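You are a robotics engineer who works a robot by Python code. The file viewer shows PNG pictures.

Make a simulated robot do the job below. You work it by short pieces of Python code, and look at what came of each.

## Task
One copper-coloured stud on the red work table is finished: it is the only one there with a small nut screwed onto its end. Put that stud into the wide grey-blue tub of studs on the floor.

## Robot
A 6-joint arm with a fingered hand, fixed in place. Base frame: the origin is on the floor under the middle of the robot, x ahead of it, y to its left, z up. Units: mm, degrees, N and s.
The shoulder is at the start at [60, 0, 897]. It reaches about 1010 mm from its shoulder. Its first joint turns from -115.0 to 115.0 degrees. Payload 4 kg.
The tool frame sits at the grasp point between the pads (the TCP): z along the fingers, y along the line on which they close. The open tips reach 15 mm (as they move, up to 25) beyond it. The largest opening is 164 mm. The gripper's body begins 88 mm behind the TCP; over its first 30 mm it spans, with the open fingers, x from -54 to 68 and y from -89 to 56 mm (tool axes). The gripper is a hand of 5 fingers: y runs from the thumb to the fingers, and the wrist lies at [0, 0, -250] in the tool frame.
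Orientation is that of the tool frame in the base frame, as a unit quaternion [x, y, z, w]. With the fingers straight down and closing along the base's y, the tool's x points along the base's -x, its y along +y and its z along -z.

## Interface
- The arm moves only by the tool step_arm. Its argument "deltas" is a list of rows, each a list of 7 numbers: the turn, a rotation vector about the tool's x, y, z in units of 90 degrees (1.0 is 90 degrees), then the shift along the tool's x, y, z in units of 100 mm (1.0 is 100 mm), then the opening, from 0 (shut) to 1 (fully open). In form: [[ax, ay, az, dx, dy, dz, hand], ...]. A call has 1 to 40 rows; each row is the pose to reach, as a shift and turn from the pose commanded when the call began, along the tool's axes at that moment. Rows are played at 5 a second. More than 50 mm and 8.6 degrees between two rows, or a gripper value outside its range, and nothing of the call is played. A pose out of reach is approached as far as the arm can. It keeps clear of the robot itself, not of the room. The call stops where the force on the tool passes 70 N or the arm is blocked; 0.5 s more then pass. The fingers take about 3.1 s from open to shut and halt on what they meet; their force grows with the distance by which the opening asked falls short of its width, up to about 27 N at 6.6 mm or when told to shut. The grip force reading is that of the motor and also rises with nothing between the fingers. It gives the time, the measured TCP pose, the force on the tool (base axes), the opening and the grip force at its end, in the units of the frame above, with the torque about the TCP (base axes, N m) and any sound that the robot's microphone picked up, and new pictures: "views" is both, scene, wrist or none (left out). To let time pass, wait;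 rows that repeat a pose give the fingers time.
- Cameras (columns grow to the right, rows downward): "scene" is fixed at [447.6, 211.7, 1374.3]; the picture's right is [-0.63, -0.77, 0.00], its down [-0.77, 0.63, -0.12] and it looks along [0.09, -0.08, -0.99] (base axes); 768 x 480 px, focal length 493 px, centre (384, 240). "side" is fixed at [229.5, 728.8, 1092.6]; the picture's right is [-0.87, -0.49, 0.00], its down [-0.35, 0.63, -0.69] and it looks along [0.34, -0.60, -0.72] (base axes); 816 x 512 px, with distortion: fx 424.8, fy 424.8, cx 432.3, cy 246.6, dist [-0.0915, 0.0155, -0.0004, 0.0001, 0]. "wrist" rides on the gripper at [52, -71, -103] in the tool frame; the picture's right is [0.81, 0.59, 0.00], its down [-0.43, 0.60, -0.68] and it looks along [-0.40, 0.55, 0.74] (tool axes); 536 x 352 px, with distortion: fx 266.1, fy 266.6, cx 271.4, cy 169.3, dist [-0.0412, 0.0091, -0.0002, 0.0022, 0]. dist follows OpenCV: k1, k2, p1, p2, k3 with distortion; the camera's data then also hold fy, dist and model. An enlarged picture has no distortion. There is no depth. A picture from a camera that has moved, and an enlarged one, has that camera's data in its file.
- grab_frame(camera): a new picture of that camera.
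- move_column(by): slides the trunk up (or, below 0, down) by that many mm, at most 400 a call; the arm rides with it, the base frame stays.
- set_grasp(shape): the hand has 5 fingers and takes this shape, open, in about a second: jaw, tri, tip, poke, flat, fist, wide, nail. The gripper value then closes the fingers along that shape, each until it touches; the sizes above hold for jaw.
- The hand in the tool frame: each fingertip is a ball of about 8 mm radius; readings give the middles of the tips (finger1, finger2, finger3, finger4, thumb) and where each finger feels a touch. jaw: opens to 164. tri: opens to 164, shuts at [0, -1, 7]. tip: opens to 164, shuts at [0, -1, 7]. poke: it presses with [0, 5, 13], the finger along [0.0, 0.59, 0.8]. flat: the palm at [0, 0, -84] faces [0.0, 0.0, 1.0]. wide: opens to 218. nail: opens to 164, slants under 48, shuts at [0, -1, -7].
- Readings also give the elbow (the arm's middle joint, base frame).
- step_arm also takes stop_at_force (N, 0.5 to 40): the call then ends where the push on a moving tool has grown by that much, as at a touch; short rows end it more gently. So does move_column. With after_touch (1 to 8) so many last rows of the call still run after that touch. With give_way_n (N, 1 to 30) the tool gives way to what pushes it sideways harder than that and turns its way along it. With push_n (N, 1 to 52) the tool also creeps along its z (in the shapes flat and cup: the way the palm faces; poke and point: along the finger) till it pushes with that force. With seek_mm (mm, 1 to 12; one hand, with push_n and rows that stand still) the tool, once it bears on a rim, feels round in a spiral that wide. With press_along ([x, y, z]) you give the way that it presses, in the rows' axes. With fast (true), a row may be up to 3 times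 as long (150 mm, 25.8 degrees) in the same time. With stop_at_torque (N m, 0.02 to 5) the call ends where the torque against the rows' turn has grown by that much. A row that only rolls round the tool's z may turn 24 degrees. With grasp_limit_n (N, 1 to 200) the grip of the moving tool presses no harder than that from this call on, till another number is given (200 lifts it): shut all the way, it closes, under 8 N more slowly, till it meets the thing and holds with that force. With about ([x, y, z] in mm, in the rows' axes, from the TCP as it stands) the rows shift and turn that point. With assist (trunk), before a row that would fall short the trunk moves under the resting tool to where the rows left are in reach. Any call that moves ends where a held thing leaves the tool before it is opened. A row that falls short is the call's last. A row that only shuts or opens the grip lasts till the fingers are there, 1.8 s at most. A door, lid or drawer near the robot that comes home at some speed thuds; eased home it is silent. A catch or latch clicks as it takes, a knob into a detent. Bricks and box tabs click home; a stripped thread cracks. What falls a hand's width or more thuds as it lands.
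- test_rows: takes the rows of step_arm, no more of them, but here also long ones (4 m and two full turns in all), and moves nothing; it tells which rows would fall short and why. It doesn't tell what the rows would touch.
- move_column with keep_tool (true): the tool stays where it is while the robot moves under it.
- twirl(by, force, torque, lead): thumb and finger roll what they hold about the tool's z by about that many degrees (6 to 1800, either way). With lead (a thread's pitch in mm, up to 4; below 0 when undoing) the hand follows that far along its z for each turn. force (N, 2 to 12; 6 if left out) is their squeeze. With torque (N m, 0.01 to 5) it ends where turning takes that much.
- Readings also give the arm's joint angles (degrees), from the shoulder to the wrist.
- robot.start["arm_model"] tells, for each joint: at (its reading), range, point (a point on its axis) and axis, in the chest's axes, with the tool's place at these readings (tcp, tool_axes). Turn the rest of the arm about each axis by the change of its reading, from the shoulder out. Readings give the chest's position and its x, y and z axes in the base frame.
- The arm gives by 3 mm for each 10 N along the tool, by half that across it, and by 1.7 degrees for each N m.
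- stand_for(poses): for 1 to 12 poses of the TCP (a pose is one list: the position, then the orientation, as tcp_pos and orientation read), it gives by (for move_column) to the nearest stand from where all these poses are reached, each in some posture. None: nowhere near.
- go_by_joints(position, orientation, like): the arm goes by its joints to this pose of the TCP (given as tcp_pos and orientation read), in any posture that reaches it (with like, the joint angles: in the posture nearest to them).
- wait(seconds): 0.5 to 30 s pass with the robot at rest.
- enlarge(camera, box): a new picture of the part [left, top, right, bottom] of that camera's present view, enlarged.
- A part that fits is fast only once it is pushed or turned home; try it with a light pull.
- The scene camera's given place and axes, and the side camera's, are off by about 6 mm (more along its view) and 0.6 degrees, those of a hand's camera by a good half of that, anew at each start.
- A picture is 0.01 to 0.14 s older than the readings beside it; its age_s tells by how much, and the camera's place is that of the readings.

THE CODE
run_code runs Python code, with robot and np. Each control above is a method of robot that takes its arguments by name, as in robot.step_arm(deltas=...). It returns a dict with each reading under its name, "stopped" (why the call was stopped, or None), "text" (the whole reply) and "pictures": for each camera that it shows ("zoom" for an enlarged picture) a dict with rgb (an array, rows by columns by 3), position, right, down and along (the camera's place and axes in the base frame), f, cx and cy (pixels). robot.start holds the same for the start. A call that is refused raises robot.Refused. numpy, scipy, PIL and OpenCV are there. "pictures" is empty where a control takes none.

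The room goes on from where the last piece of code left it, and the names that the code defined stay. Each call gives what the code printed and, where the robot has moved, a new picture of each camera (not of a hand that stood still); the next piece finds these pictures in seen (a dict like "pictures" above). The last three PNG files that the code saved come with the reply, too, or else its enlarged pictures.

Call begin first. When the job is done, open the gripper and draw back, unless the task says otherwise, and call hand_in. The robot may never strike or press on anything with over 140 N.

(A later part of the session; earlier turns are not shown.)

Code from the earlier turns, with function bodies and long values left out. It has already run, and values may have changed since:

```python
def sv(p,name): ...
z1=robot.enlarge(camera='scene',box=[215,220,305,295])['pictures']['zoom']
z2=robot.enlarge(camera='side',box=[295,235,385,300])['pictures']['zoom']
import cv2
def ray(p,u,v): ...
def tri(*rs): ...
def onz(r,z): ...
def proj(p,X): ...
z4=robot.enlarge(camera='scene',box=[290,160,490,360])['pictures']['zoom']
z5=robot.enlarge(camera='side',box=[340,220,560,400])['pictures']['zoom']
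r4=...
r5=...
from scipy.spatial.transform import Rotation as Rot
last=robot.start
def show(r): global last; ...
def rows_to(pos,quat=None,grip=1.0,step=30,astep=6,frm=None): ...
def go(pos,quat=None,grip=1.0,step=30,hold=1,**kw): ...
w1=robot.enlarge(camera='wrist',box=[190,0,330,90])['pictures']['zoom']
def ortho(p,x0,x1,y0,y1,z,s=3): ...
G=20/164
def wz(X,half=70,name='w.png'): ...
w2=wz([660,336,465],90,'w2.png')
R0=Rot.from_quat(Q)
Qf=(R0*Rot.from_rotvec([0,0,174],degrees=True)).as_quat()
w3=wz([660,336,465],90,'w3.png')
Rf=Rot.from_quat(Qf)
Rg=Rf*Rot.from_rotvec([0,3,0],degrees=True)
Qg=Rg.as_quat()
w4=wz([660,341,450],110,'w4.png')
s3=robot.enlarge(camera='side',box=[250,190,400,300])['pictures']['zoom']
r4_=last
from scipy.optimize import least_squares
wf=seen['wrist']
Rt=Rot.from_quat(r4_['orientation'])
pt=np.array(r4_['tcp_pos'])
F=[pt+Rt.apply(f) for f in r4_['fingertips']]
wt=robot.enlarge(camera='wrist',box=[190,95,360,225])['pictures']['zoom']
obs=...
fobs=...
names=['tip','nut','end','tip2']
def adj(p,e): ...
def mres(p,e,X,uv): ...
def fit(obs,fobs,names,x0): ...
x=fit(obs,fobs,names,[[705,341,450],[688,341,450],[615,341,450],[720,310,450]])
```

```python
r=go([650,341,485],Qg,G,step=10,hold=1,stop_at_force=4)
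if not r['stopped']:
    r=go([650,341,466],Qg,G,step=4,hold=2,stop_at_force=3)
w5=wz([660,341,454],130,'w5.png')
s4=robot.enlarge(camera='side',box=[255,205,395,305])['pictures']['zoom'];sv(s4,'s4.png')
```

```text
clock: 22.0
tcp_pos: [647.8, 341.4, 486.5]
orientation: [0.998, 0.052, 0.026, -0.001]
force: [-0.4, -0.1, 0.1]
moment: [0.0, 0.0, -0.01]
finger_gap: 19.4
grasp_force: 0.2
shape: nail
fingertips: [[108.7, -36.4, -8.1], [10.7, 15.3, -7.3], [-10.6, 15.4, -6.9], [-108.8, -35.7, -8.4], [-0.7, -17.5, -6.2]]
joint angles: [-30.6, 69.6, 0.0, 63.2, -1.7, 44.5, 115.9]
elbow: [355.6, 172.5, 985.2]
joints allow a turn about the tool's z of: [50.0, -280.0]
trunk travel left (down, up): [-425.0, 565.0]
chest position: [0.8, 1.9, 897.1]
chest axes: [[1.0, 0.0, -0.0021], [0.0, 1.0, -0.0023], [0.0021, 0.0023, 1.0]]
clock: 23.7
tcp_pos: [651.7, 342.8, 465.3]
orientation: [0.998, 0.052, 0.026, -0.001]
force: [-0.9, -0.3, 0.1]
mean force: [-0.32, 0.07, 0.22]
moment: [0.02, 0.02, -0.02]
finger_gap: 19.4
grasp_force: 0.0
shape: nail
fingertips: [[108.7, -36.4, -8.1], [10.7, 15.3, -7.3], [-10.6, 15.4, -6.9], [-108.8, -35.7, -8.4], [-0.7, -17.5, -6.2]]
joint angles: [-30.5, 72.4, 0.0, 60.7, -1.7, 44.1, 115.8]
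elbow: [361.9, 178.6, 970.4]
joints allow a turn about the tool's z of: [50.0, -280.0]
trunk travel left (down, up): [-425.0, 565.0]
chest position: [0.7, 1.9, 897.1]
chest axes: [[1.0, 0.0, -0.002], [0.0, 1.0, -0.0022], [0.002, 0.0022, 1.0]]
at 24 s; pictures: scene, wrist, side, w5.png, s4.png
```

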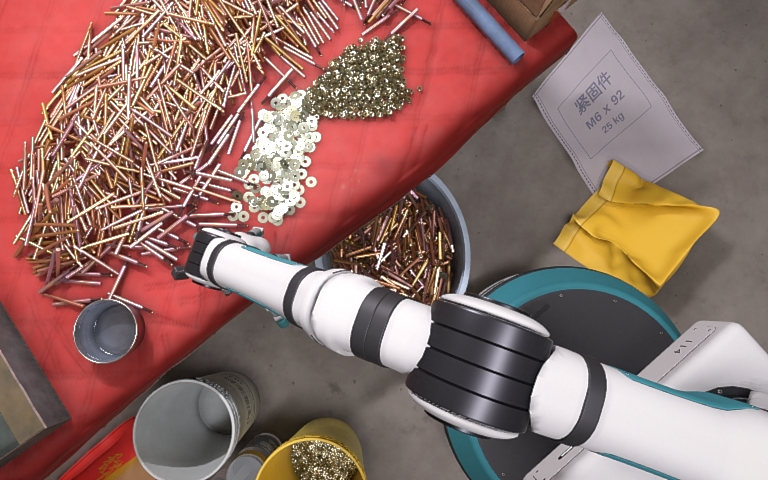

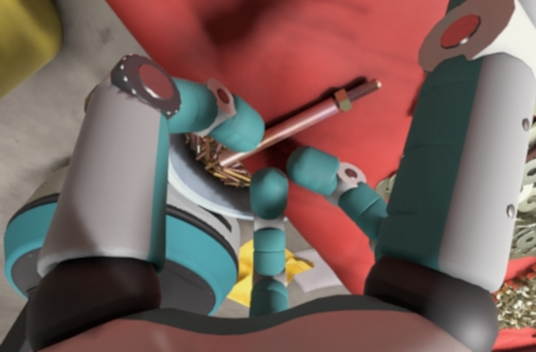

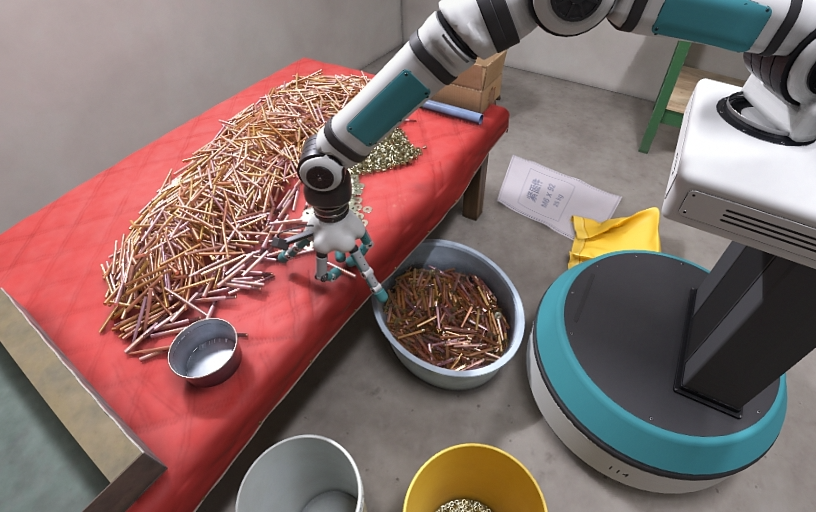

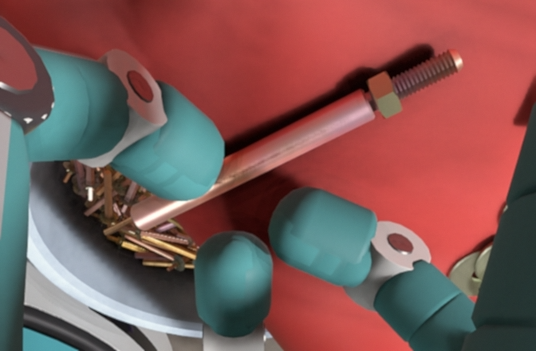

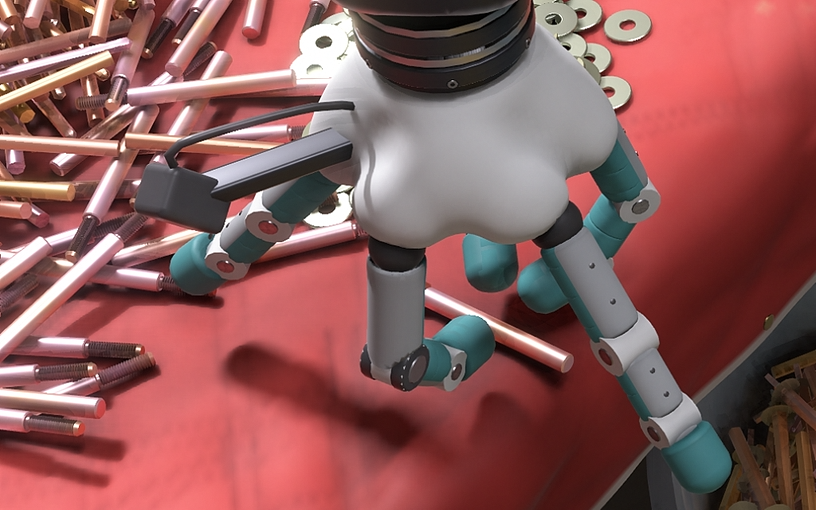

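```python
obs+=[('nut','w',w5,(384,95)),('tip','w',w5,(458,60)),('end','w',w5,(137,217))]
Rt=Rot.from_quat(last['orientation']);pt=np.array(last['tcp_pos'])
F=[pt+Rt.apply(f) for f in last['fingertips']]
fobs+=[(F[0],'si',s4,(194,271)),(F[3],'si',s4,(704,465)),(F[4],'si',s4,(470,340)),(F[1],'si',s4,(490,266)),(F[2],'si',s4,(543,288))]
x=fit(obs,fobs,names,x[18:])
print(np.array(F))
gy=x[18+4]-0.8
r=go([650.5,gy,455],Qg,G,step=2,hold=2,stop_at_force=2.5)
```

```text
cost 25.955449562349052
[[1.59, -3.56, -2.37, 0.61, 0.19, 0.12], [-0.82, -0.17, 6.88, -0.15, -0.14, 0.12], [1.4, 4.35, 4.04, 0.08, 0.1, 0.3]]
tip [711.  341.6 455.7] [0.5 0.4 1.1]
nut [693.8 341.5 454.3] [0.4 0.3 1. ]
end [620.8 341.8 453.2] [0.3 0.3 0.9]
tip2 [726.1 310.7 453.3] [0.5 0.5 1.2]
[[755.5 390.2 479. ]
 [663.5 328.7 473.2]
 [642.4 326.4 471.7]
 [539.5 367.  468. ]
 [648.9 360.1 471.4]]
clock: 25.5
tcp_pos: [650.5, 342.2, 454.9]
orientation: [0.998, 0.052, 0.026, -0.001]
force: [-0.4, 0.1, -0.8]
mean force: [0.06, -0.17, -0.08]
moment: [0.02, 0.01, -0.01]
finger_gap: 19.4
grasp_force: 0.1
shape: nail
fingertips: [[108.7, -36.4, -8.1], [10.7, 15.3, -7.3], [-10.6, 15.4, -6.9], [-108.8, -35.7, -8.4], [-0.7, -17.5, -6.2]]
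joint angles: [-30.4, 73.9, 0.0, 59.8, -1.7, 43.6, 115.7]
elbow: [362.5, 176.5, 960.9]
joints allow a turn about the tool's z of: [50.0, -280.0]
trunk travel left (down, up): [-425.0, 565.0]
chest position: [0.7, 1.9, 897.1]
chest axes: [[1.0, 0.0, -0.002], [0.0, 1.0, -0.0022], [0.002, 0.0022, 1.0]]
at 26 s; pictures: scene, wrist, side
```

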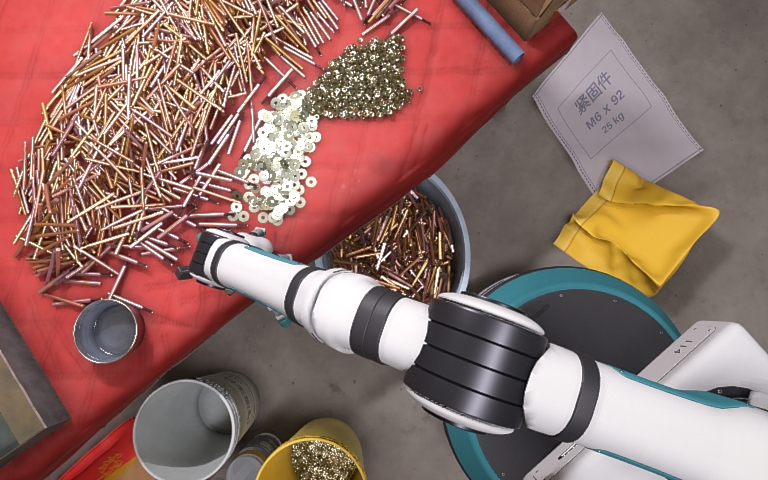

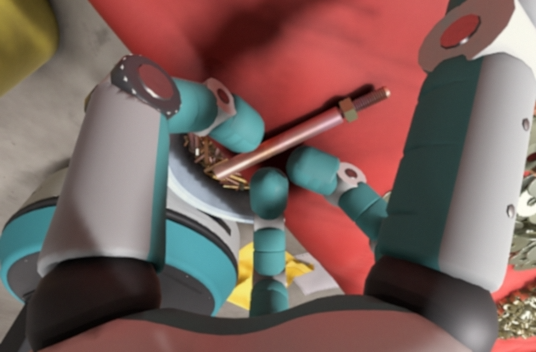

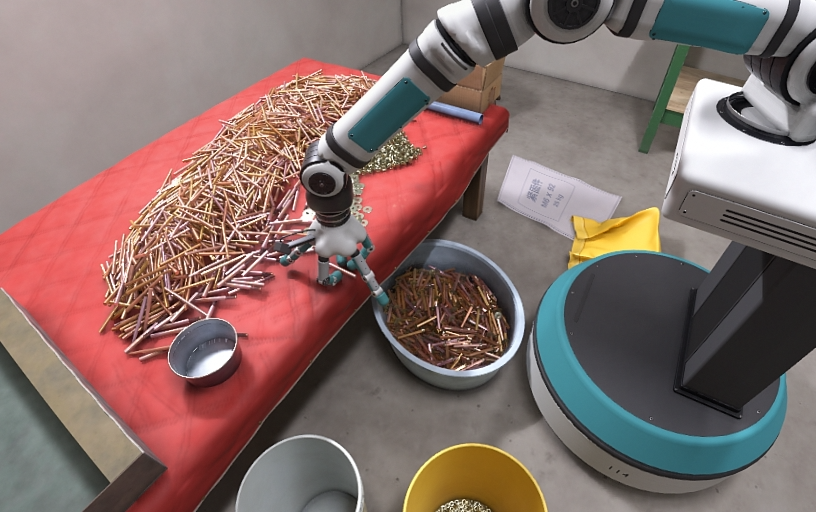

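```python
r=robot.step_arm(deltas=[[0,0,0,0,0,0,G]]*10,push_n=3);show(r)
w6=wz([655,341,454],110,'w6.png')
s5=robot.enlarge(camera='side',box=[265,225,385,305])['pictures']['zoom'];sv(s5,'s5.png')
```

```text
clock: 27.9
tcp_pos: [650.6, 340.5, 450.3]
orientation: [0.998, 0.052, 0.026, -0.001]
force: [0.3, 0.2, 1.8]
mean force: [-0.22, -0.08, 1.91]
moment: [-0.02, -0.01, 0.01]
finger_gap: 20.4
grasp_force: 0.1
shape: nail
fingertips: [[108.7, -36.4, -8.1], [10.7, 13.3, -7.1], [-9.8, 14.4, -8.1], [-108.8, -35.7, -8.4], [-0.6, -18.6, -8.6]]
touch: [-, [5.2, 12.4, -0.3], [-6.4, 9.9, 0.3], -, [-1.5, -14.8, 0.2]]
joint angles: [-30.4, 74.5, 0.0, 59.4, -1.7, 43.4, 115.7]
elbow: [361.1, 176.9, 956.4]
joints allow a turn about the tool's z of: [50.0, -280.0]
trunk travel left (down, up): [-425.0, 565.0]
chest position: [0.5, 1.8, 897.1]
chest axes: [[1.0, 0.0, -0.0018], [0.0, 1.0, -0.0021], [0.0018, 0.0021, 1.0]]
at 28 s; pictures: scene, wrist, side, w6.png, s5.png
```

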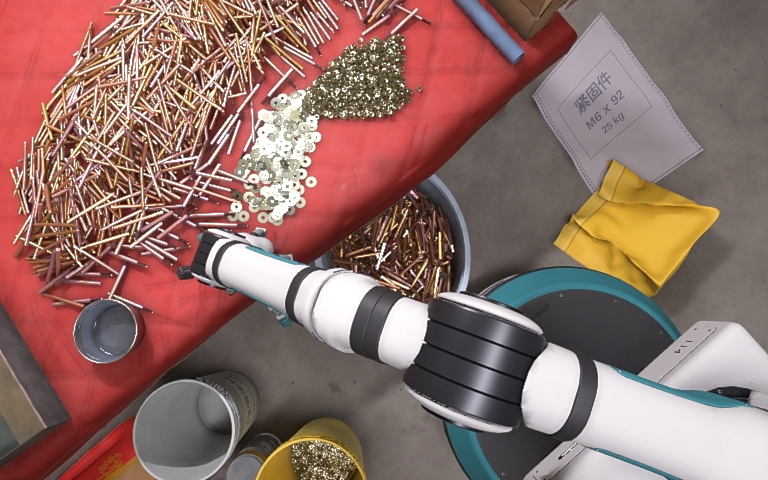

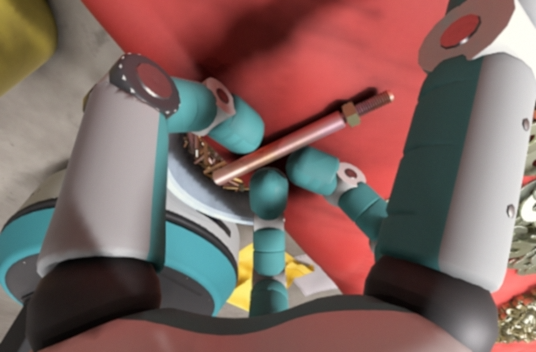

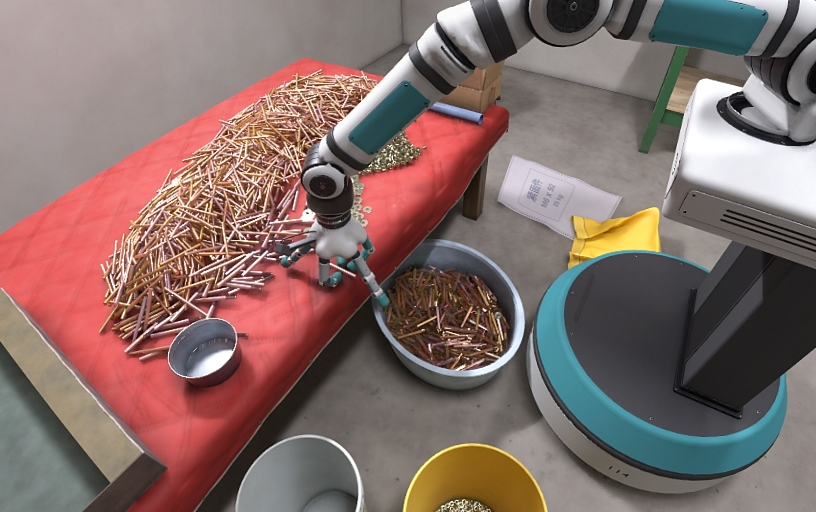

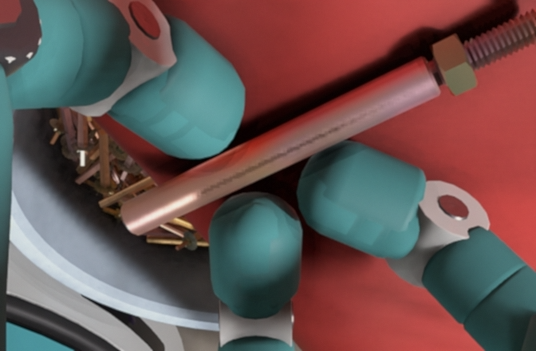

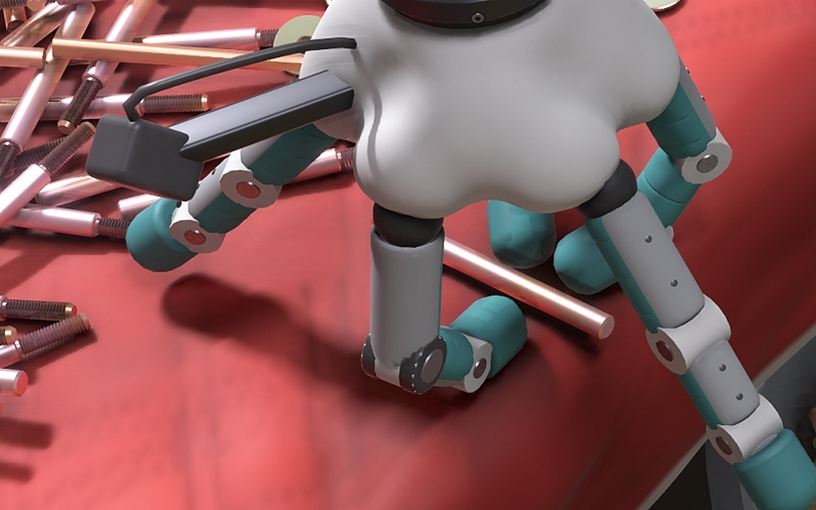

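```python
r=robot.step_arm(deltas=[[0,0,0,0,0,0,0]]*12,push_n=3,grasp_limit_n=5);show(r)
w6=wz([655,341,454],110,'w6.png')
s5=robot.enlarge(camera='side',box=[265,225,385,305])['pictures']['zoom'];sv(s5,'s5.png')
```

```text
clock: 30.5
tcp_pos: [650.7, 340.8, 450.4]
orientation: [0.998, 0.052, 0.026, -0.001]
force: [-0.1, 1.1, 3.5]
mean force: [-0.16, 0.08, 3.04]
moment: [0.0, -0.01, 0.01]
finger_gap: 6.3
grasp_force: 5.2
shape: nail
fingertips: [[102.4, -32.9, -1.9], [6.6, 9.4, -7.6], [-5.6, 8.3, -8.4], [-102.2, -33.1, -2.1], [-0.2, -10.6, -8.1]]
touch: [-, [3.5, 6.7, -4.5], -, -, [0.6, -5.1, -4.9]]
joint angles: [-30.4, 74.5, 0.0, 59.4, -1.8, 43.3, 115.7]
elbow: [361.1, 176.9, 956.4]
joints allow a turn about the tool's z of: [50.0, -280.0]
trunk travel left (down, up): [-425.0, 565.0]
chest position: [0.5, 1.8, 897.1]
chest axes: [[1.0, 0.0, -0.0018], [0.0, 1.0, -0.0021], [0.0018, 0.0021, 1.0]]
at 31 s; pictures: scene, wrist, side, w6.png, s5.png
```

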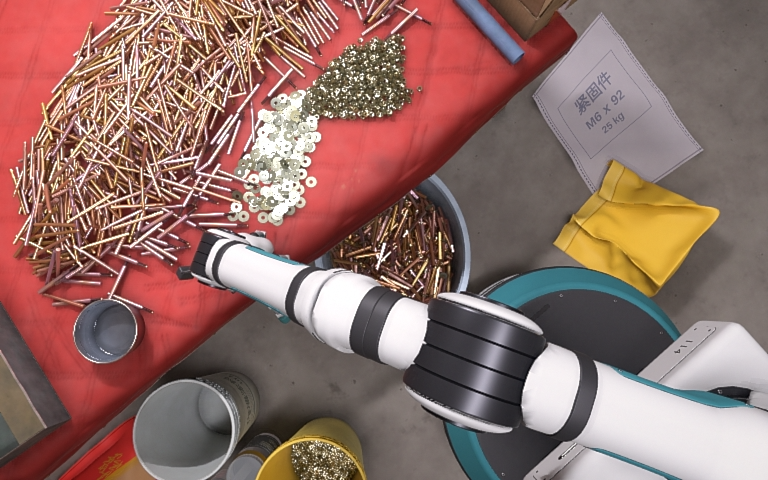

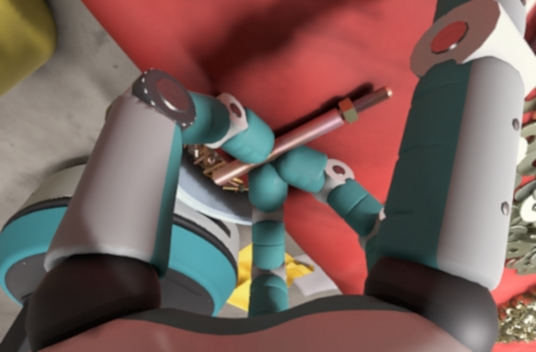

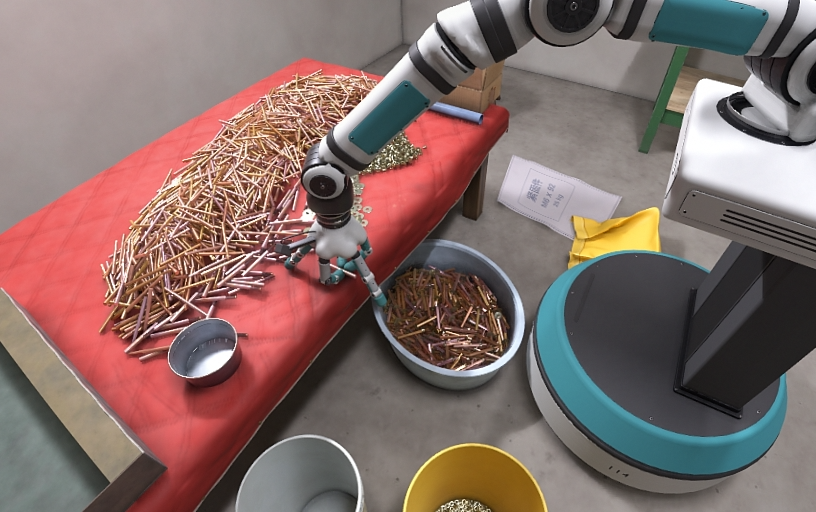

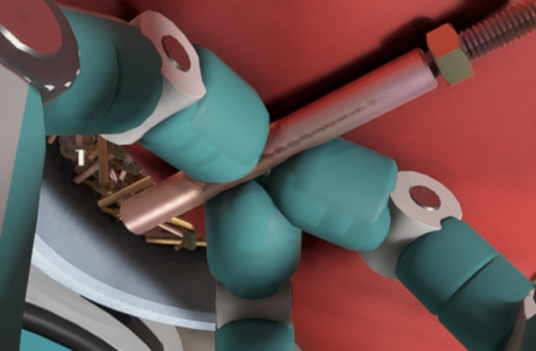

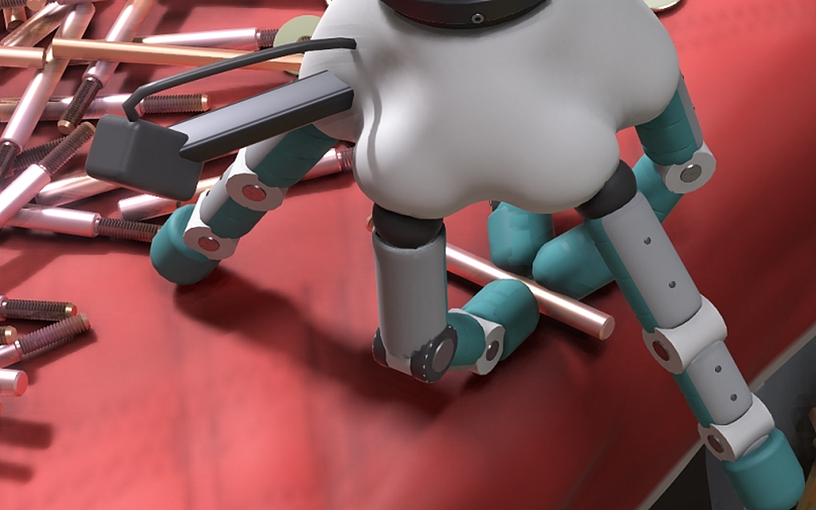

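```python
p=np.array(last['tcp_pos'])
r=go(p+[0,0,20],None,0.0,step=5,hold=4)
w6=wz(np.array(last['tcp_pos'])+[5,0,4],120,'w6.png')
s5=robot.enlarge(camera='side',box=[265,220,385,300])['pictures']['zoom'];sv(s5,'s5.png')
```

```text
clock: 32.2
tcp_pos: [650.7, 340.3, 469.0]
orientation: [0.998, 0.051, 0.024, 0.0]
force: [0.0, -0.6, -0.3]
mean force: [-0.06, -0.33, -0.15]
moment: [0.0, -0.02, -0.04]
finger_gap: 6.2
grasp_force: 4.7
shape: nail
fingertips: [[101.1, -32.5, -0.9], [6.6, 9.4, -7.6], [-5.6, 8.3, -8.4], [-92.5, -29.8, 2.8], [-0.1, -10.9, -8.1]]
touch: [-, -, -, -, [0.5, -4.9, -5.2]]
joint angles: [-30.4, 71.9, 0.0, 61.4, -1.7, 44.0, 115.7]
elbow: [358.9, 176.8, 970.9]
joints allow a turn about the tool's z of: [50.0, -280.0]
trunk travel left (down, up): [-425.0, 565.0]
chest position: [0.7, 1.9, 897.1]
chest axes: [[1.0, 0.0, -0.0021], [0.0, 1.0, -0.0022], [0.0021, 0.0022, 1.0]]
at 32 s; pictures: scene, wrist, side, w6.png, s5.png
```

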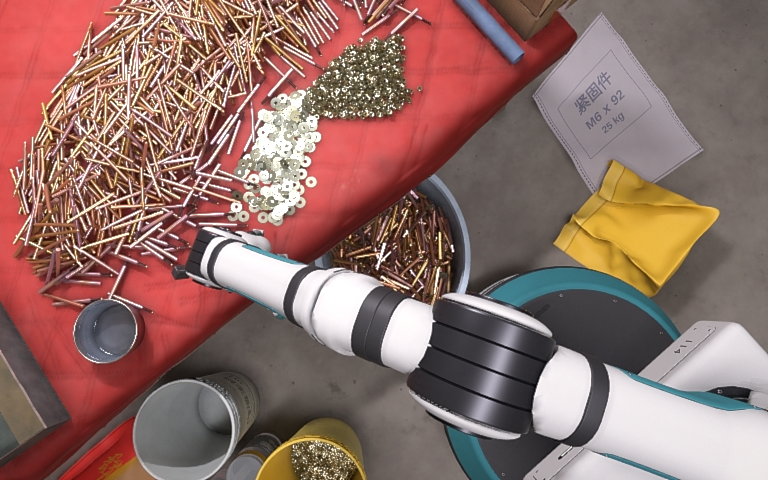

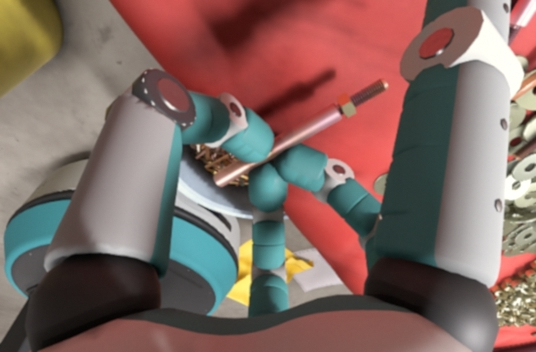

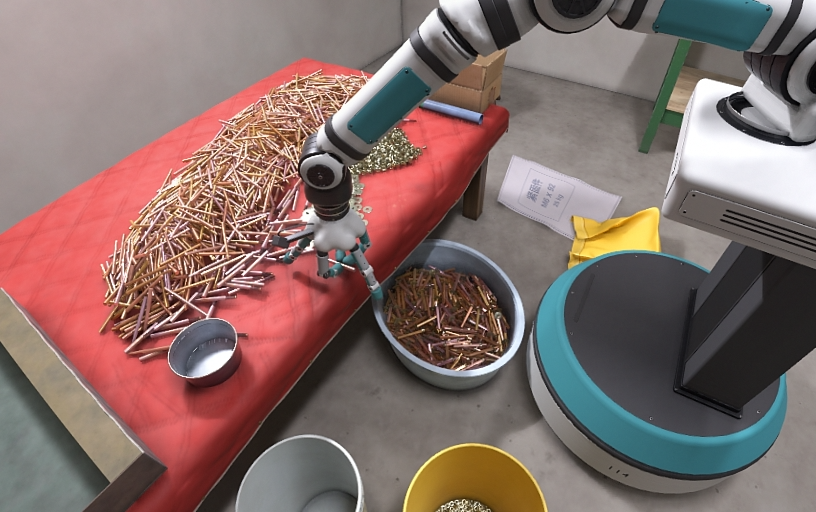

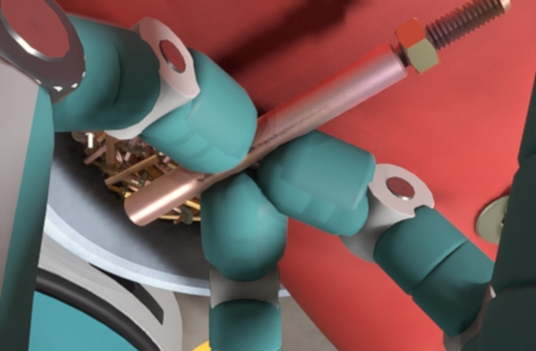

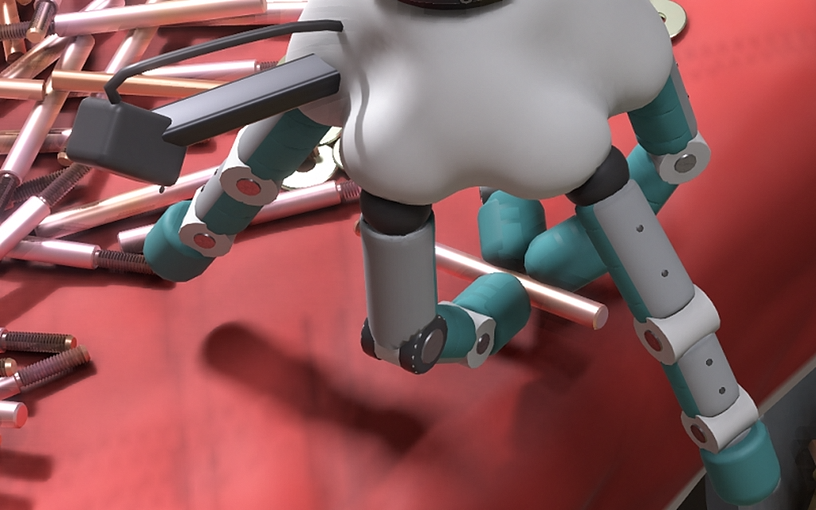

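```python
show(robot.wait(seconds=2))
w7=wz(np.array(last['tcp_pos'])+[5,0,4],120,'w7.png')
Esc,Esi,Ew=x[0:6],x[6:12],x[12:18]
a4,a5=adj(z4,Esc),adj(z5,Esi)
print('washer in tub',tri(ray(a4,511,278),ray(a5,541,266)))
print('tack',tri(ray(a4,93,316),ray(a5,140,253)),tri(ray(a4,230,221),ray(a5,255,134)))
print('stud in tub',tri(ray(a4,371,200),ray(a5,371,243)),tri(ray(a4,354,260),ray(a5,376,302)))
print('stud in tub',tri(ray(a4,472,244),ray(a5,466,242)),tri(ray(a4,439,300),ray(a5,441,298)))
for z in (150,160,170,180):
    for pic,pts in ((a4,r4),(a5,r5)):
        P=np.array([onz(ray(pic,*q),z)[:2] for q in pts],np.float32)
        e=cv2.fitEllipse(P); print(z,np.round(e[0]),np.round(e[1]),round(e[2]))
print(np.array([onz(ray(a4,*q),160)[:2] for q in r4]))
q=list(map(float,Qg))
for xx in (480,500):
  print(robot.stand_for(poses=[[650,340,520]+q,[650,130,520]+q,[xx,110,520]+q,[xx,110,300]+q,[xx,110,110]+q])['text'])
```

```text
clock: 34.2
tcp_pos: [650.7, 340.3, 469.0]
orientation: [0.998, 0.051, 0.024, 0.0]
force: [0.5, 0.1, 0.0]
mean force: [-0.03, 0.02, -0.54]
moment: [-0.01, -0.04, 0.01]
finger_gap: 6.2
grasp_force: 5.8
shape: nail
fingertips: [[101.1, -32.5, -0.9], [6.6, 9.4, -7.6], [-5.6, 8.3, -8.4], [-92.5, -29.8, 2.8], [-0.1, -10.9, -8.1]]
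touch: [-, -, -, -, [-0.1, -4.8, -5.0]]
joint angles: [-30.4, 71.9, 0.0, 61.4, -1.7, 44.0, 115.7]
elbow: [358.9, 176.8, 970.9]
trunk travel left (down, up): [-425.0, 565.0]
chest position: [0.7, 1.9, 897.1]
chest axes: [[1.0, 0.0, -0.0021], [0.0, 1.0, -0.0022], [0.0021, 0.0022, 1.0]]
washer in tub (array([406.9,  39.1,  88.9]), [0.4, 0.4])
tack (array([615.2, 368.8, 377.8]), [0.3, 0.3]) (array([605.3, 230.1, 374.9]), [0.4, 0.4])
stud in tub (array([568.7, 102.8,  96.2]), [0.0, 0.0]) (array([531. , 158.9,  91.4]), [1.0, 1.0])
stud in tub (array([472.2,  54.4, 103.4]), [11.5, 11.5]) (array([456.2, 124.9, 108. ]), [20.0, 20.0])
150 [540. 102.] [390. 481.] 58
150 [543. 101.] [389. 479.] 59
160 [539. 103.] [387. 477.] 58
160 [540. 108.] [385. 474.] 59
170 [538. 103.] [384. 473.] 58
170 [537. 115.] [381. 469.] 59
180 [537. 104.] [381. 469.] 58
180 [533. 121.] [377. 464.] 59
[[ 637.   268.7]
 [ 591.   292.1]
 [ 521.5  308.4]
 [ 438.3  303.7]
 [ 387.7  279.7]
 [ 350.3  245.2]
 [ 320.1  191.5]
 [ 312.6  118.1]
 [ 336.5   44.1]
 [ 395.4  -29.7]
 [ 474.7  -81.6]
 [ 547.2 -102.4]
 [ 617.  -102.3]]
by: -100.0
by: -100.0
at 34 s; pictures: scene, wrist, side, w7.png
```

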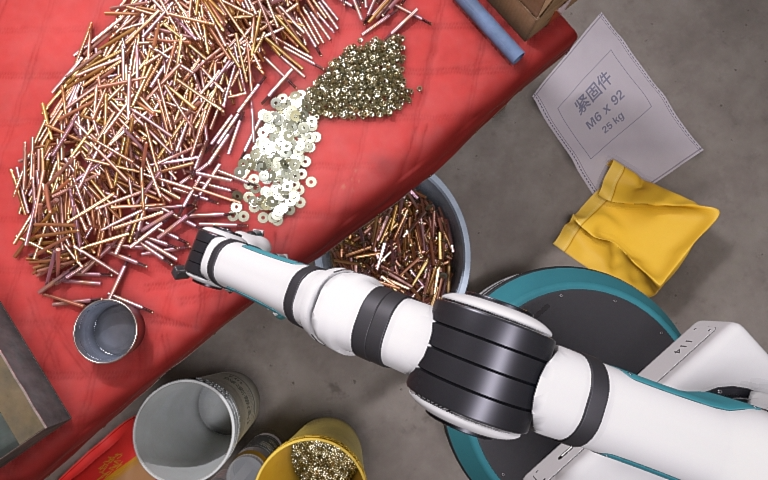

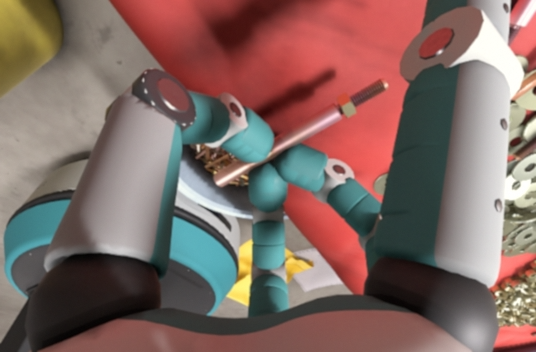

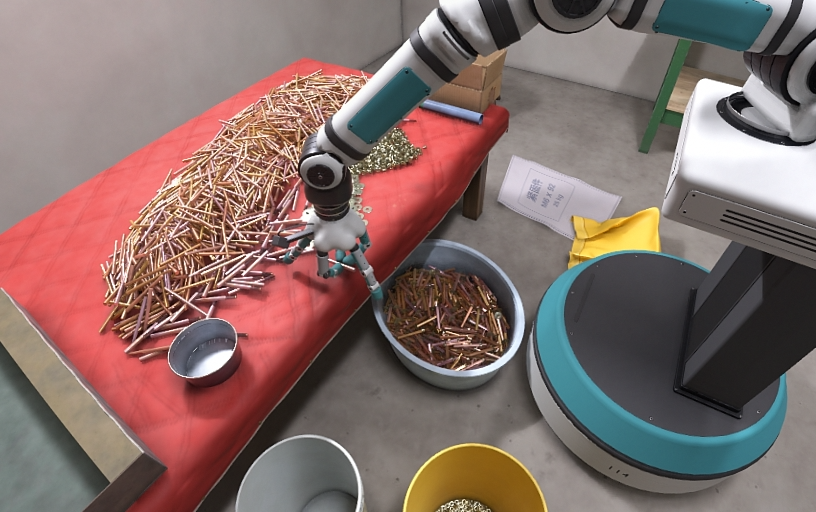

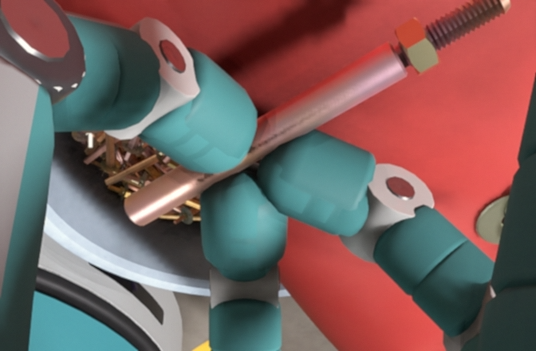

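```python
def chk(r):
    return (not r['stopped']) and 4.5<r['finger_gap']<9
r=go([650,340,525],None,0.0,step=8,hold=0)
if chk(r): r=go([645,150,525],None,0.0,step=15,hold=0)
Qd=(R0*Rot.from_rotvec([0,0,90],degrees=True)).as_quat()
if chk(r): r=go([485,112,525],Qd,0.0,step=8,hold=2)
```

```text
clock: 36.3
tcp_pos: [648.9, 340.2, 525.2]
orientation: [0.998, 0.051, 0.024, -0.001]
force: [0.5, -0.3, -0.4]
moment: [0.0, -0.01, 0.01]
finger_gap: 6.2
grasp_force: 4.8
shape: nail
fingertips: [[101.1, -32.5, -0.9], [6.6, 9.4, -7.6], [-5.6, 8.3, -8.4], [-92.5, -29.8, 2.8], [-0.1, -10.9, -8.1]]
touch: [-, -, -, -, [0.4, -4.8, -5.1]]
joint angles: [-30.4, 64.6, 0.0, 66.3, -1.6, 46.3, 115.6]
elbow: [348.0, 168.5, 1013.3]
joints allow a turn about the tool's z of: [50.0, -280.0]
trunk travel left (down, up): [-425.0, 565.0]
chest position: [0.7, 1.9, 897.1]
chest axes: [[1.0, 0.0, -0.002], [0.0, 1.0, -0.0022], [0.002, 0.0022, 1.0]]
clock: 39.4
tcp_pos: [646.7, 152.3, 523.8]
orientation: [0.998, 0.051, 0.024, -0.001]
force: [-0.6, -0.4, -1.0]
moment: [0.0, -0.02, 0.0]
finger_gap: 6.2
grasp_force: 4.4
shape: nail
fingertips: [[101.1, -32.5, -0.9], [6.6, 9.4, -7.6], [-5.6, 8.3, -8.4], [-92.5, -29.8, 2.8], [-0.1, -10.9, -8.1]]
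touch: [-, -, -, -, [0.2, -5.1, -4.6]]
joint angles: [-14.7, 54.8, 0.0, 86.9, -0.7, 35.3, 99.4]
elbow: [360.4, 79.0, 1069.6]
joints allow a turn about the tool's z of: [70.0, -270.0]
trunk travel left (down, up): [-425.0, 565.0]
chest position: [1.9, 0.9, 896.5]
chest axes: [[1.0, 0.0, -0.0021], [0.0, 1.0, -0.0015], [0.0021, 0.0015, 1.0]]
clock: 44.0
tcp_pos: [485.7, 109.4, 525.5]
orientation: [0.705, 0.709, 0.002, 0.001]
force: [0.1, 0.4, -0.6]
mean force: [0.15, -0.56, -0.38]
moment: [0.0, 0.0, -0.01]
finger_gap: 6.2
grasp_force: 4.6
shape: nail
fingertips: [[101.1, -32.5, -0.9], [6.6, 9.4, -7.6], [-5.6, 8.3, -8.4], [-92.5, -29.8, 2.8], [-0.1, -10.9, -8.1]]
touch: [-, -, -, -, [-0.5, -5.4, -5.5]]
joint angles: [-14.3, 40.2, 0.0, 119.0, 0.3, 20.4, 13.7]
elbow: [308.8, 61.1, 1142.2]
joints allow a turn about the tool's z of: [160.0, -180.0]
trunk travel left (down, up): [-425.0, 565.0]
chest position: [1.4, 0.8, 896.5]
chest axes: [[1.0, 0.0, -0.0015], [0.0, 1.0, -0.0013], [0.0015, 0.0013, 1.0]]
at 44 s; pictures: scene, wrist, side
```

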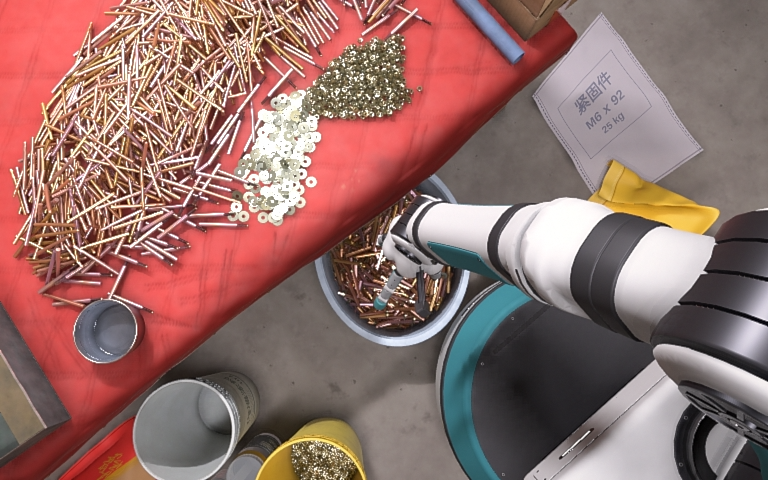

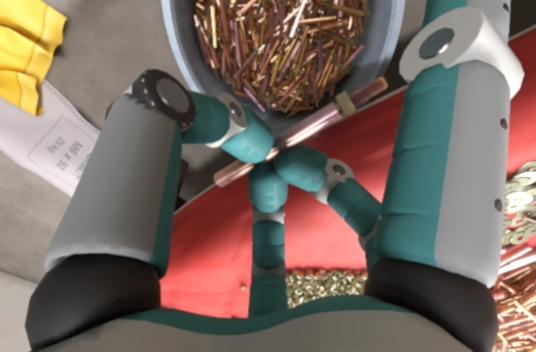

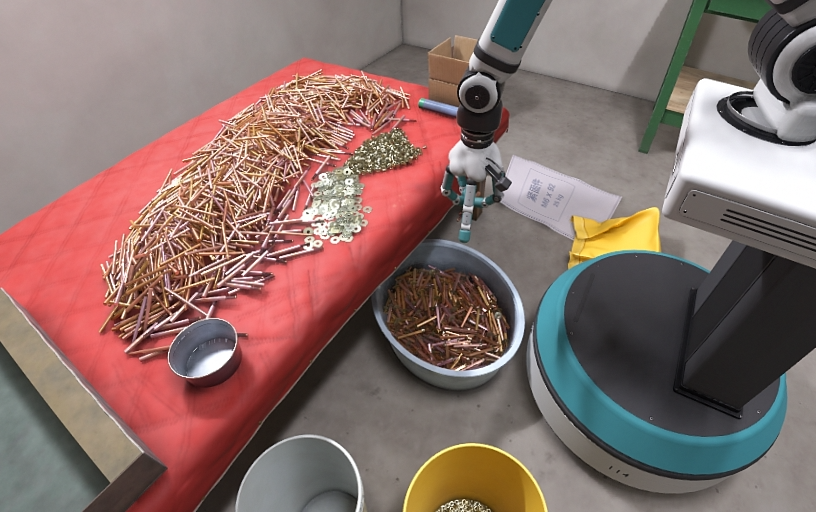

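```python
r=go([485,112,380],Qd,0.0,step=10,hold=1,stop_at_force=6)
print(robot.test_rows(deltas=[[float(v) for v in row] for row in rows_to([485,112,110],Qd,0.0)])['text'])
```

```text
clock: 50.4
tcp_pos: [485.4, 111.8, 378.6]
orientation: [0.706, 0.709, 0.002, 0.001]
force: [-0.7, 0.6, 0.2]
moment: [0.02, 0.02, 0.01]
finger_gap: 6.2
grasp_force: 4.5
shape: nail
fingertips: [[101.1, -32.5, -0.9], [6.6, 9.4, -7.6], [-5.6, 8.3, -8.4], [-92.5, -29.8, 2.8], [-0.1, -10.9, -8.1]]
touch: [-, -, -, -, [-0.2, -4.8, -4.6]]
joint angles: [-14.6, 63.1, 0.0, 107.3, 0.7, 9.3, 13.8]
elbow: [381.8, 86.0, 1019.8]
joints allow a turn about the tool's z of: [160.0, -190.0]
trunk travel left (down, up): [-425.0, 565.0]
chest position: [1.6, 0.8, 896.5]
chest axes: [[1.0, 0.0, -0.0017], [0.0, 1.0, -0.0014], [0.0017, 0.0014, 1.0]]
every row is in reach
fingertips at the last pose, as now bent (base frame): [[450.0, 214.0, 112.0], [492.0, 120.0, 117.0], [491.0, 107.0, 118.0], [452.0, 20.0, 108.0], [472.0, 113.0, 119.0]]
at 50 s; pictures: scene, wrist, side
```

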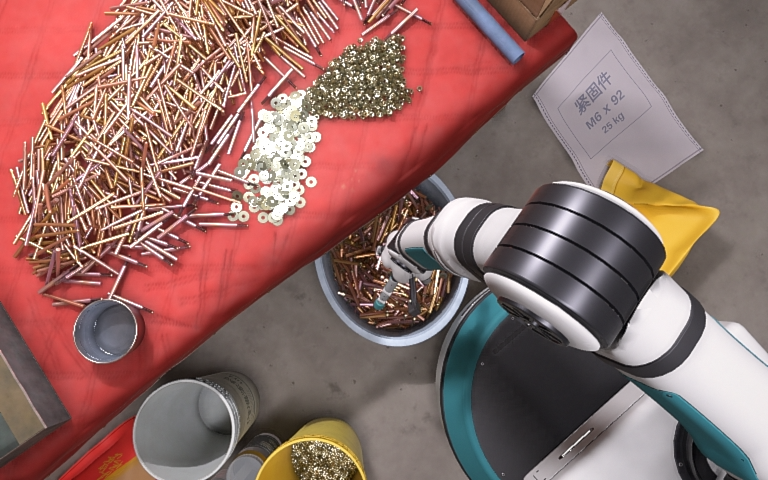

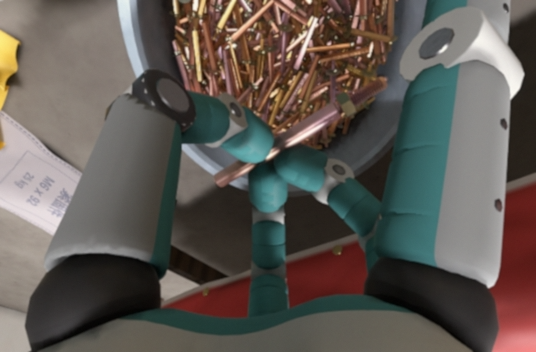

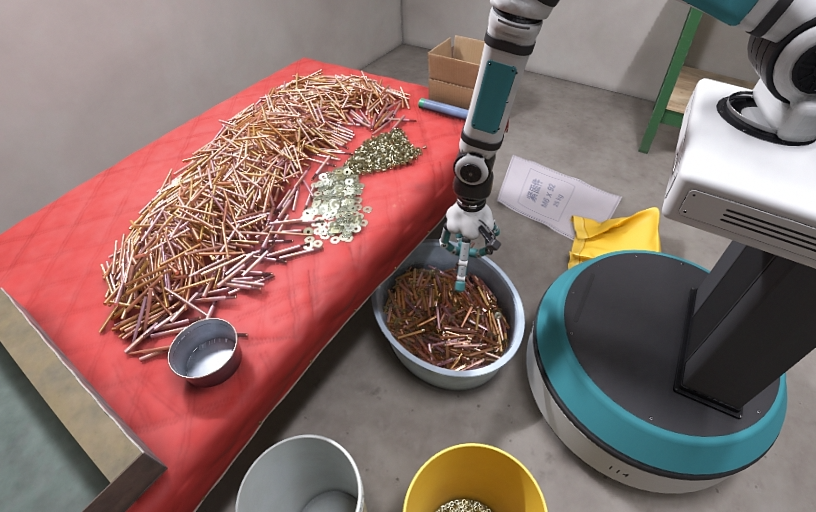

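```python
r=go([490,112,230],Qd,0.0,step=10,hold=1,stop_at_force=6)
wa=robot.grab_frame(camera='wrist')['pictures']['wrist']
wa=robot.enlarge(camera='wrist',box=[170,10,410,168])['pictures']['zoom'];sv(wa,'wa.png')
if chk(r): r=go([490,112,160],Qd,0.0,step=8,hold=2,stop_at_force=3)
wb=robot.enlarge(camera='wrist',box=[170,10,410,168])['pictures']['zoom'];sv(wb,'wb.png')
s6=robot.enlarge(camera='side',box=[360,230,540,380])['pictures']['zoom'];sv(s6,'s6.png')
```

```text
clock: 57.6
tcp_pos: [488.5, 113.0, 231.3]
orientation: [0.709, 0.705, 0.001, -0.001]
force: [-0.6, 0.7, -0.4]
moment: [-0.02, -0.01, 0.01]
finger_gap: 6.2
grasp_force: 5.0
shape: nail
fingertips: [[101.1, -32.5, -0.9], [6.6, 9.4, -7.6], [-5.6, 8.3, -8.4], [-92.5, -29.8, 2.8], [-0.1, -10.9, -8.1]]
touch: [-, -, -, -, [0.4, -5.5, -5.6]]
joint angles: [-14.8, 86.7, 0.0, 86.4, 1.0, 6.8, 14.0]
elbow: [402.9, 91.5, 877.7]
joints allow a turn about the tool's z of: [160.0, -190.0]
trunk travel left (down, up): [-425.0, 565.0]
chest position: [1.6, 0.9, 896.5]
chest axes: [[1.0, 0.0, -0.0018], [0.0, 1.0, -0.0014], [0.0018, 0.0014, 1.0]]
clock: 61.0
tcp_pos: [489.5, 111.6, 159.3]
orientation: [0.706, 0.708, -0.002, -0.003]
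force: [-0.7, -1.0, -0.5]
mean force: [0.15, -0.23, -0.42]
moment: [0.01, 0.0, 0.03]
finger_gap: 6.2
grasp_force: 5.3
shape: nail
fingertips: [[101.1, -32.5, -0.9], [6.6, 9.4, -7.6], [-5.6, 8.3, -8.4], [-92.5, -29.8, 2.8], [-0.1, -10.9, -8.1]]
touch: [-, -, -, -, [0.2, -5.0, -4.6]]
joint angles: [-14.5, 98.8, 0.0, 72.3, 1.1, 9.1, 13.2]
elbow: [393.7, 84.8, 803.7]
joints allow a turn about the tool's z of: [160.0, -190.0]
trunk travel left (down, up): [-425.0, 565.0]
chest position: [1.6, 0.8, 896.5]
chest axes: [[1.0, 0.0, -0.0018], [0.0, 1.0, -0.0014], [0.0018, 0.0014, 1.0]]
at 61 s; pictures: scene, wrist, side, wa.png, wb.png, s6.png
```

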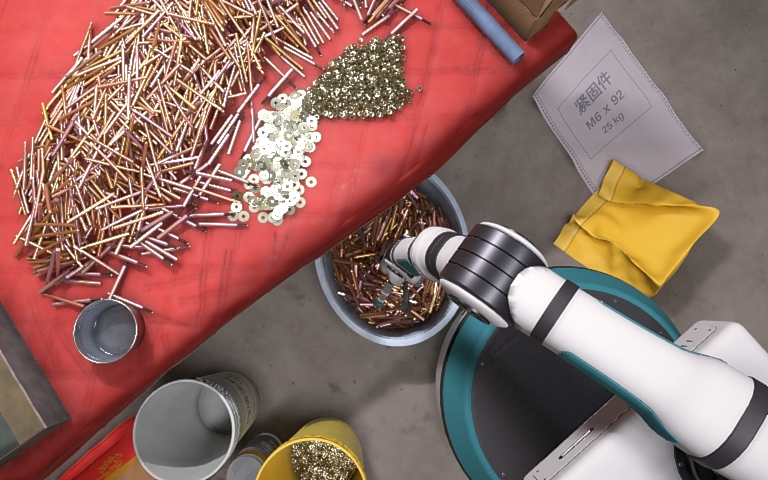

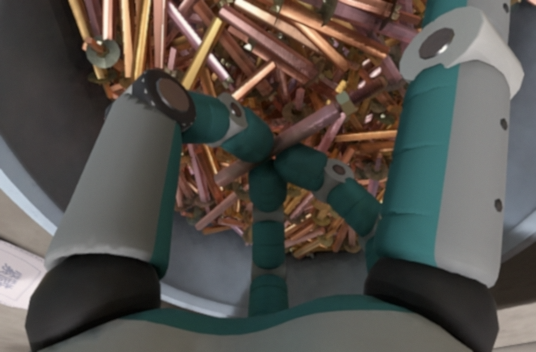

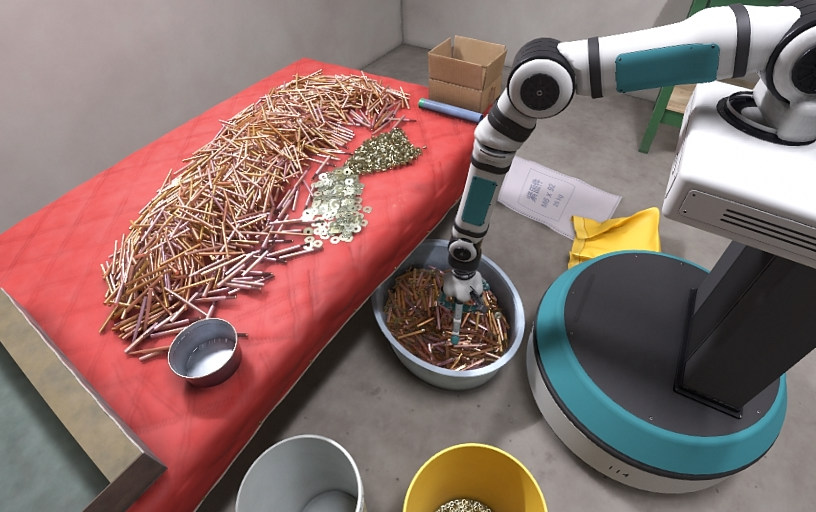

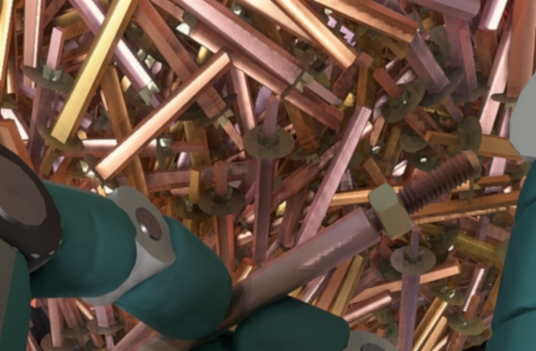

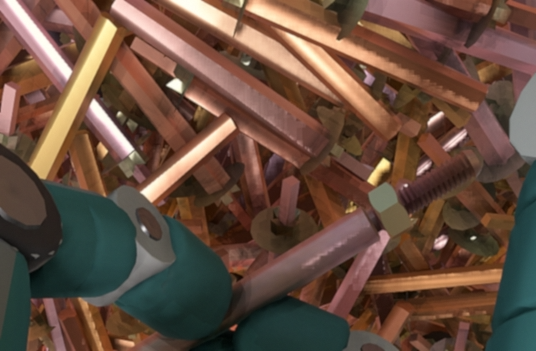

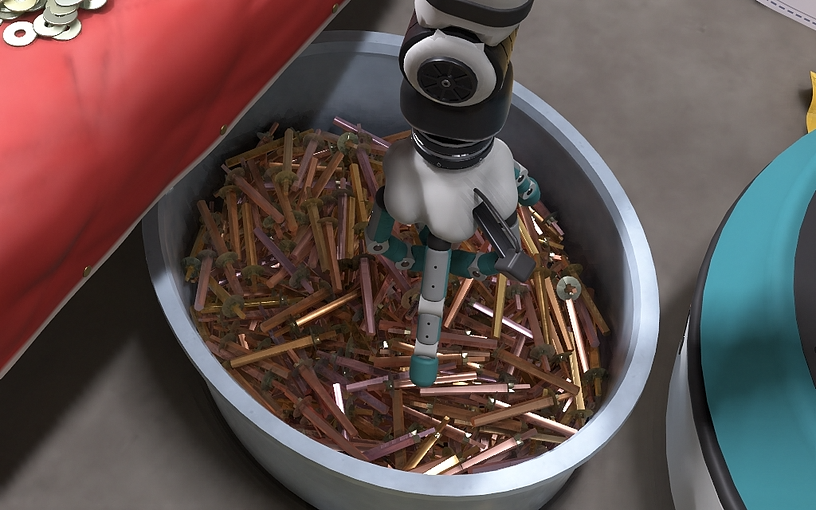

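```python
A,B=adj(wa,Ew),adj(wb,Ew)
zs=[]
for a,b in [((268,141),(284,228)),((228,58),(232,120)),((364,110),(383,233)),((297,83),(315,155)),((148,97),(132,162)),((347,62),(393,135))]:
    X,e=tri(ray(A,*a),ray(B,*b));print(X,e);zs.append(X[2])
zt=float(np.clip(np.median(zs)+10,95,125));print(zt)
r=go([490,112,zt],Qd,0.0,step=3,hold=2,stop_at_force=1.5)
wc=robot.enlarge(camera='wrist',box=[170,40,410,198])['pictures']['zoom'];sv(wc,'wc.png')
s6=robot.enlarge(camera='side',box=[390,260,520,370])['pictures']['zoom'];sv(s6,'s6.png')
```

```text
[509.3 121.1 106. ] [0.3, 0.3]
[480.4 122.6  83. ] [0.2, 0.2]
[498.7 154.1 154.5] [4.5, 4.5]
[502.3 139.5  89.9] [0.8, 0.8]
[476.   82.5  67.6] [0.5, 0.5]
[500.4 160.5 110.7] [0.3, 0.3]
107.92122587773943
clock: 65.2
tcp_pos: [490.9, 112.0, 110.8]
orientation: [0.706, 0.709, -0.002, 0.003]
force: [-0.5, -0.7, -1.0]
mean force: [-0.05, -0.18, -0.1]
moment: [-0.01, 0.02, 0.04]
finger_gap: 6.1
grasp_force: 4.7
shape: nail
fingertips: [[101.1, -32.5, -0.9], [6.6, 9.4, -7.6], [-5.6, 8.3, -8.4], [-92.5, -29.8, 2.8], [-0.1, -10.9, -8.1]]
touch: [-, -, -, -, [-0.3, -4.8, -4.4]]
joint angles: [-14.8, 108.7, 0.0, 59.2, -1.3, 12.1, 15.9]
elbow: [370.8, 86.5, 748.6]
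joints allow a turn about the tool's z of: [160.0, -190.0]
trunk travel left (down, up): [-425.0, 565.0]
chest position: [1.6, 0.8, 896.5]
chest axes: [[1.0, 0.0, -0.0017], [0.0, 1.0, -0.0014], [0.0017, 0.0014, 1.0]]
at 65 s; pictures: scene, wrist, side, wc.png, s6.png
```

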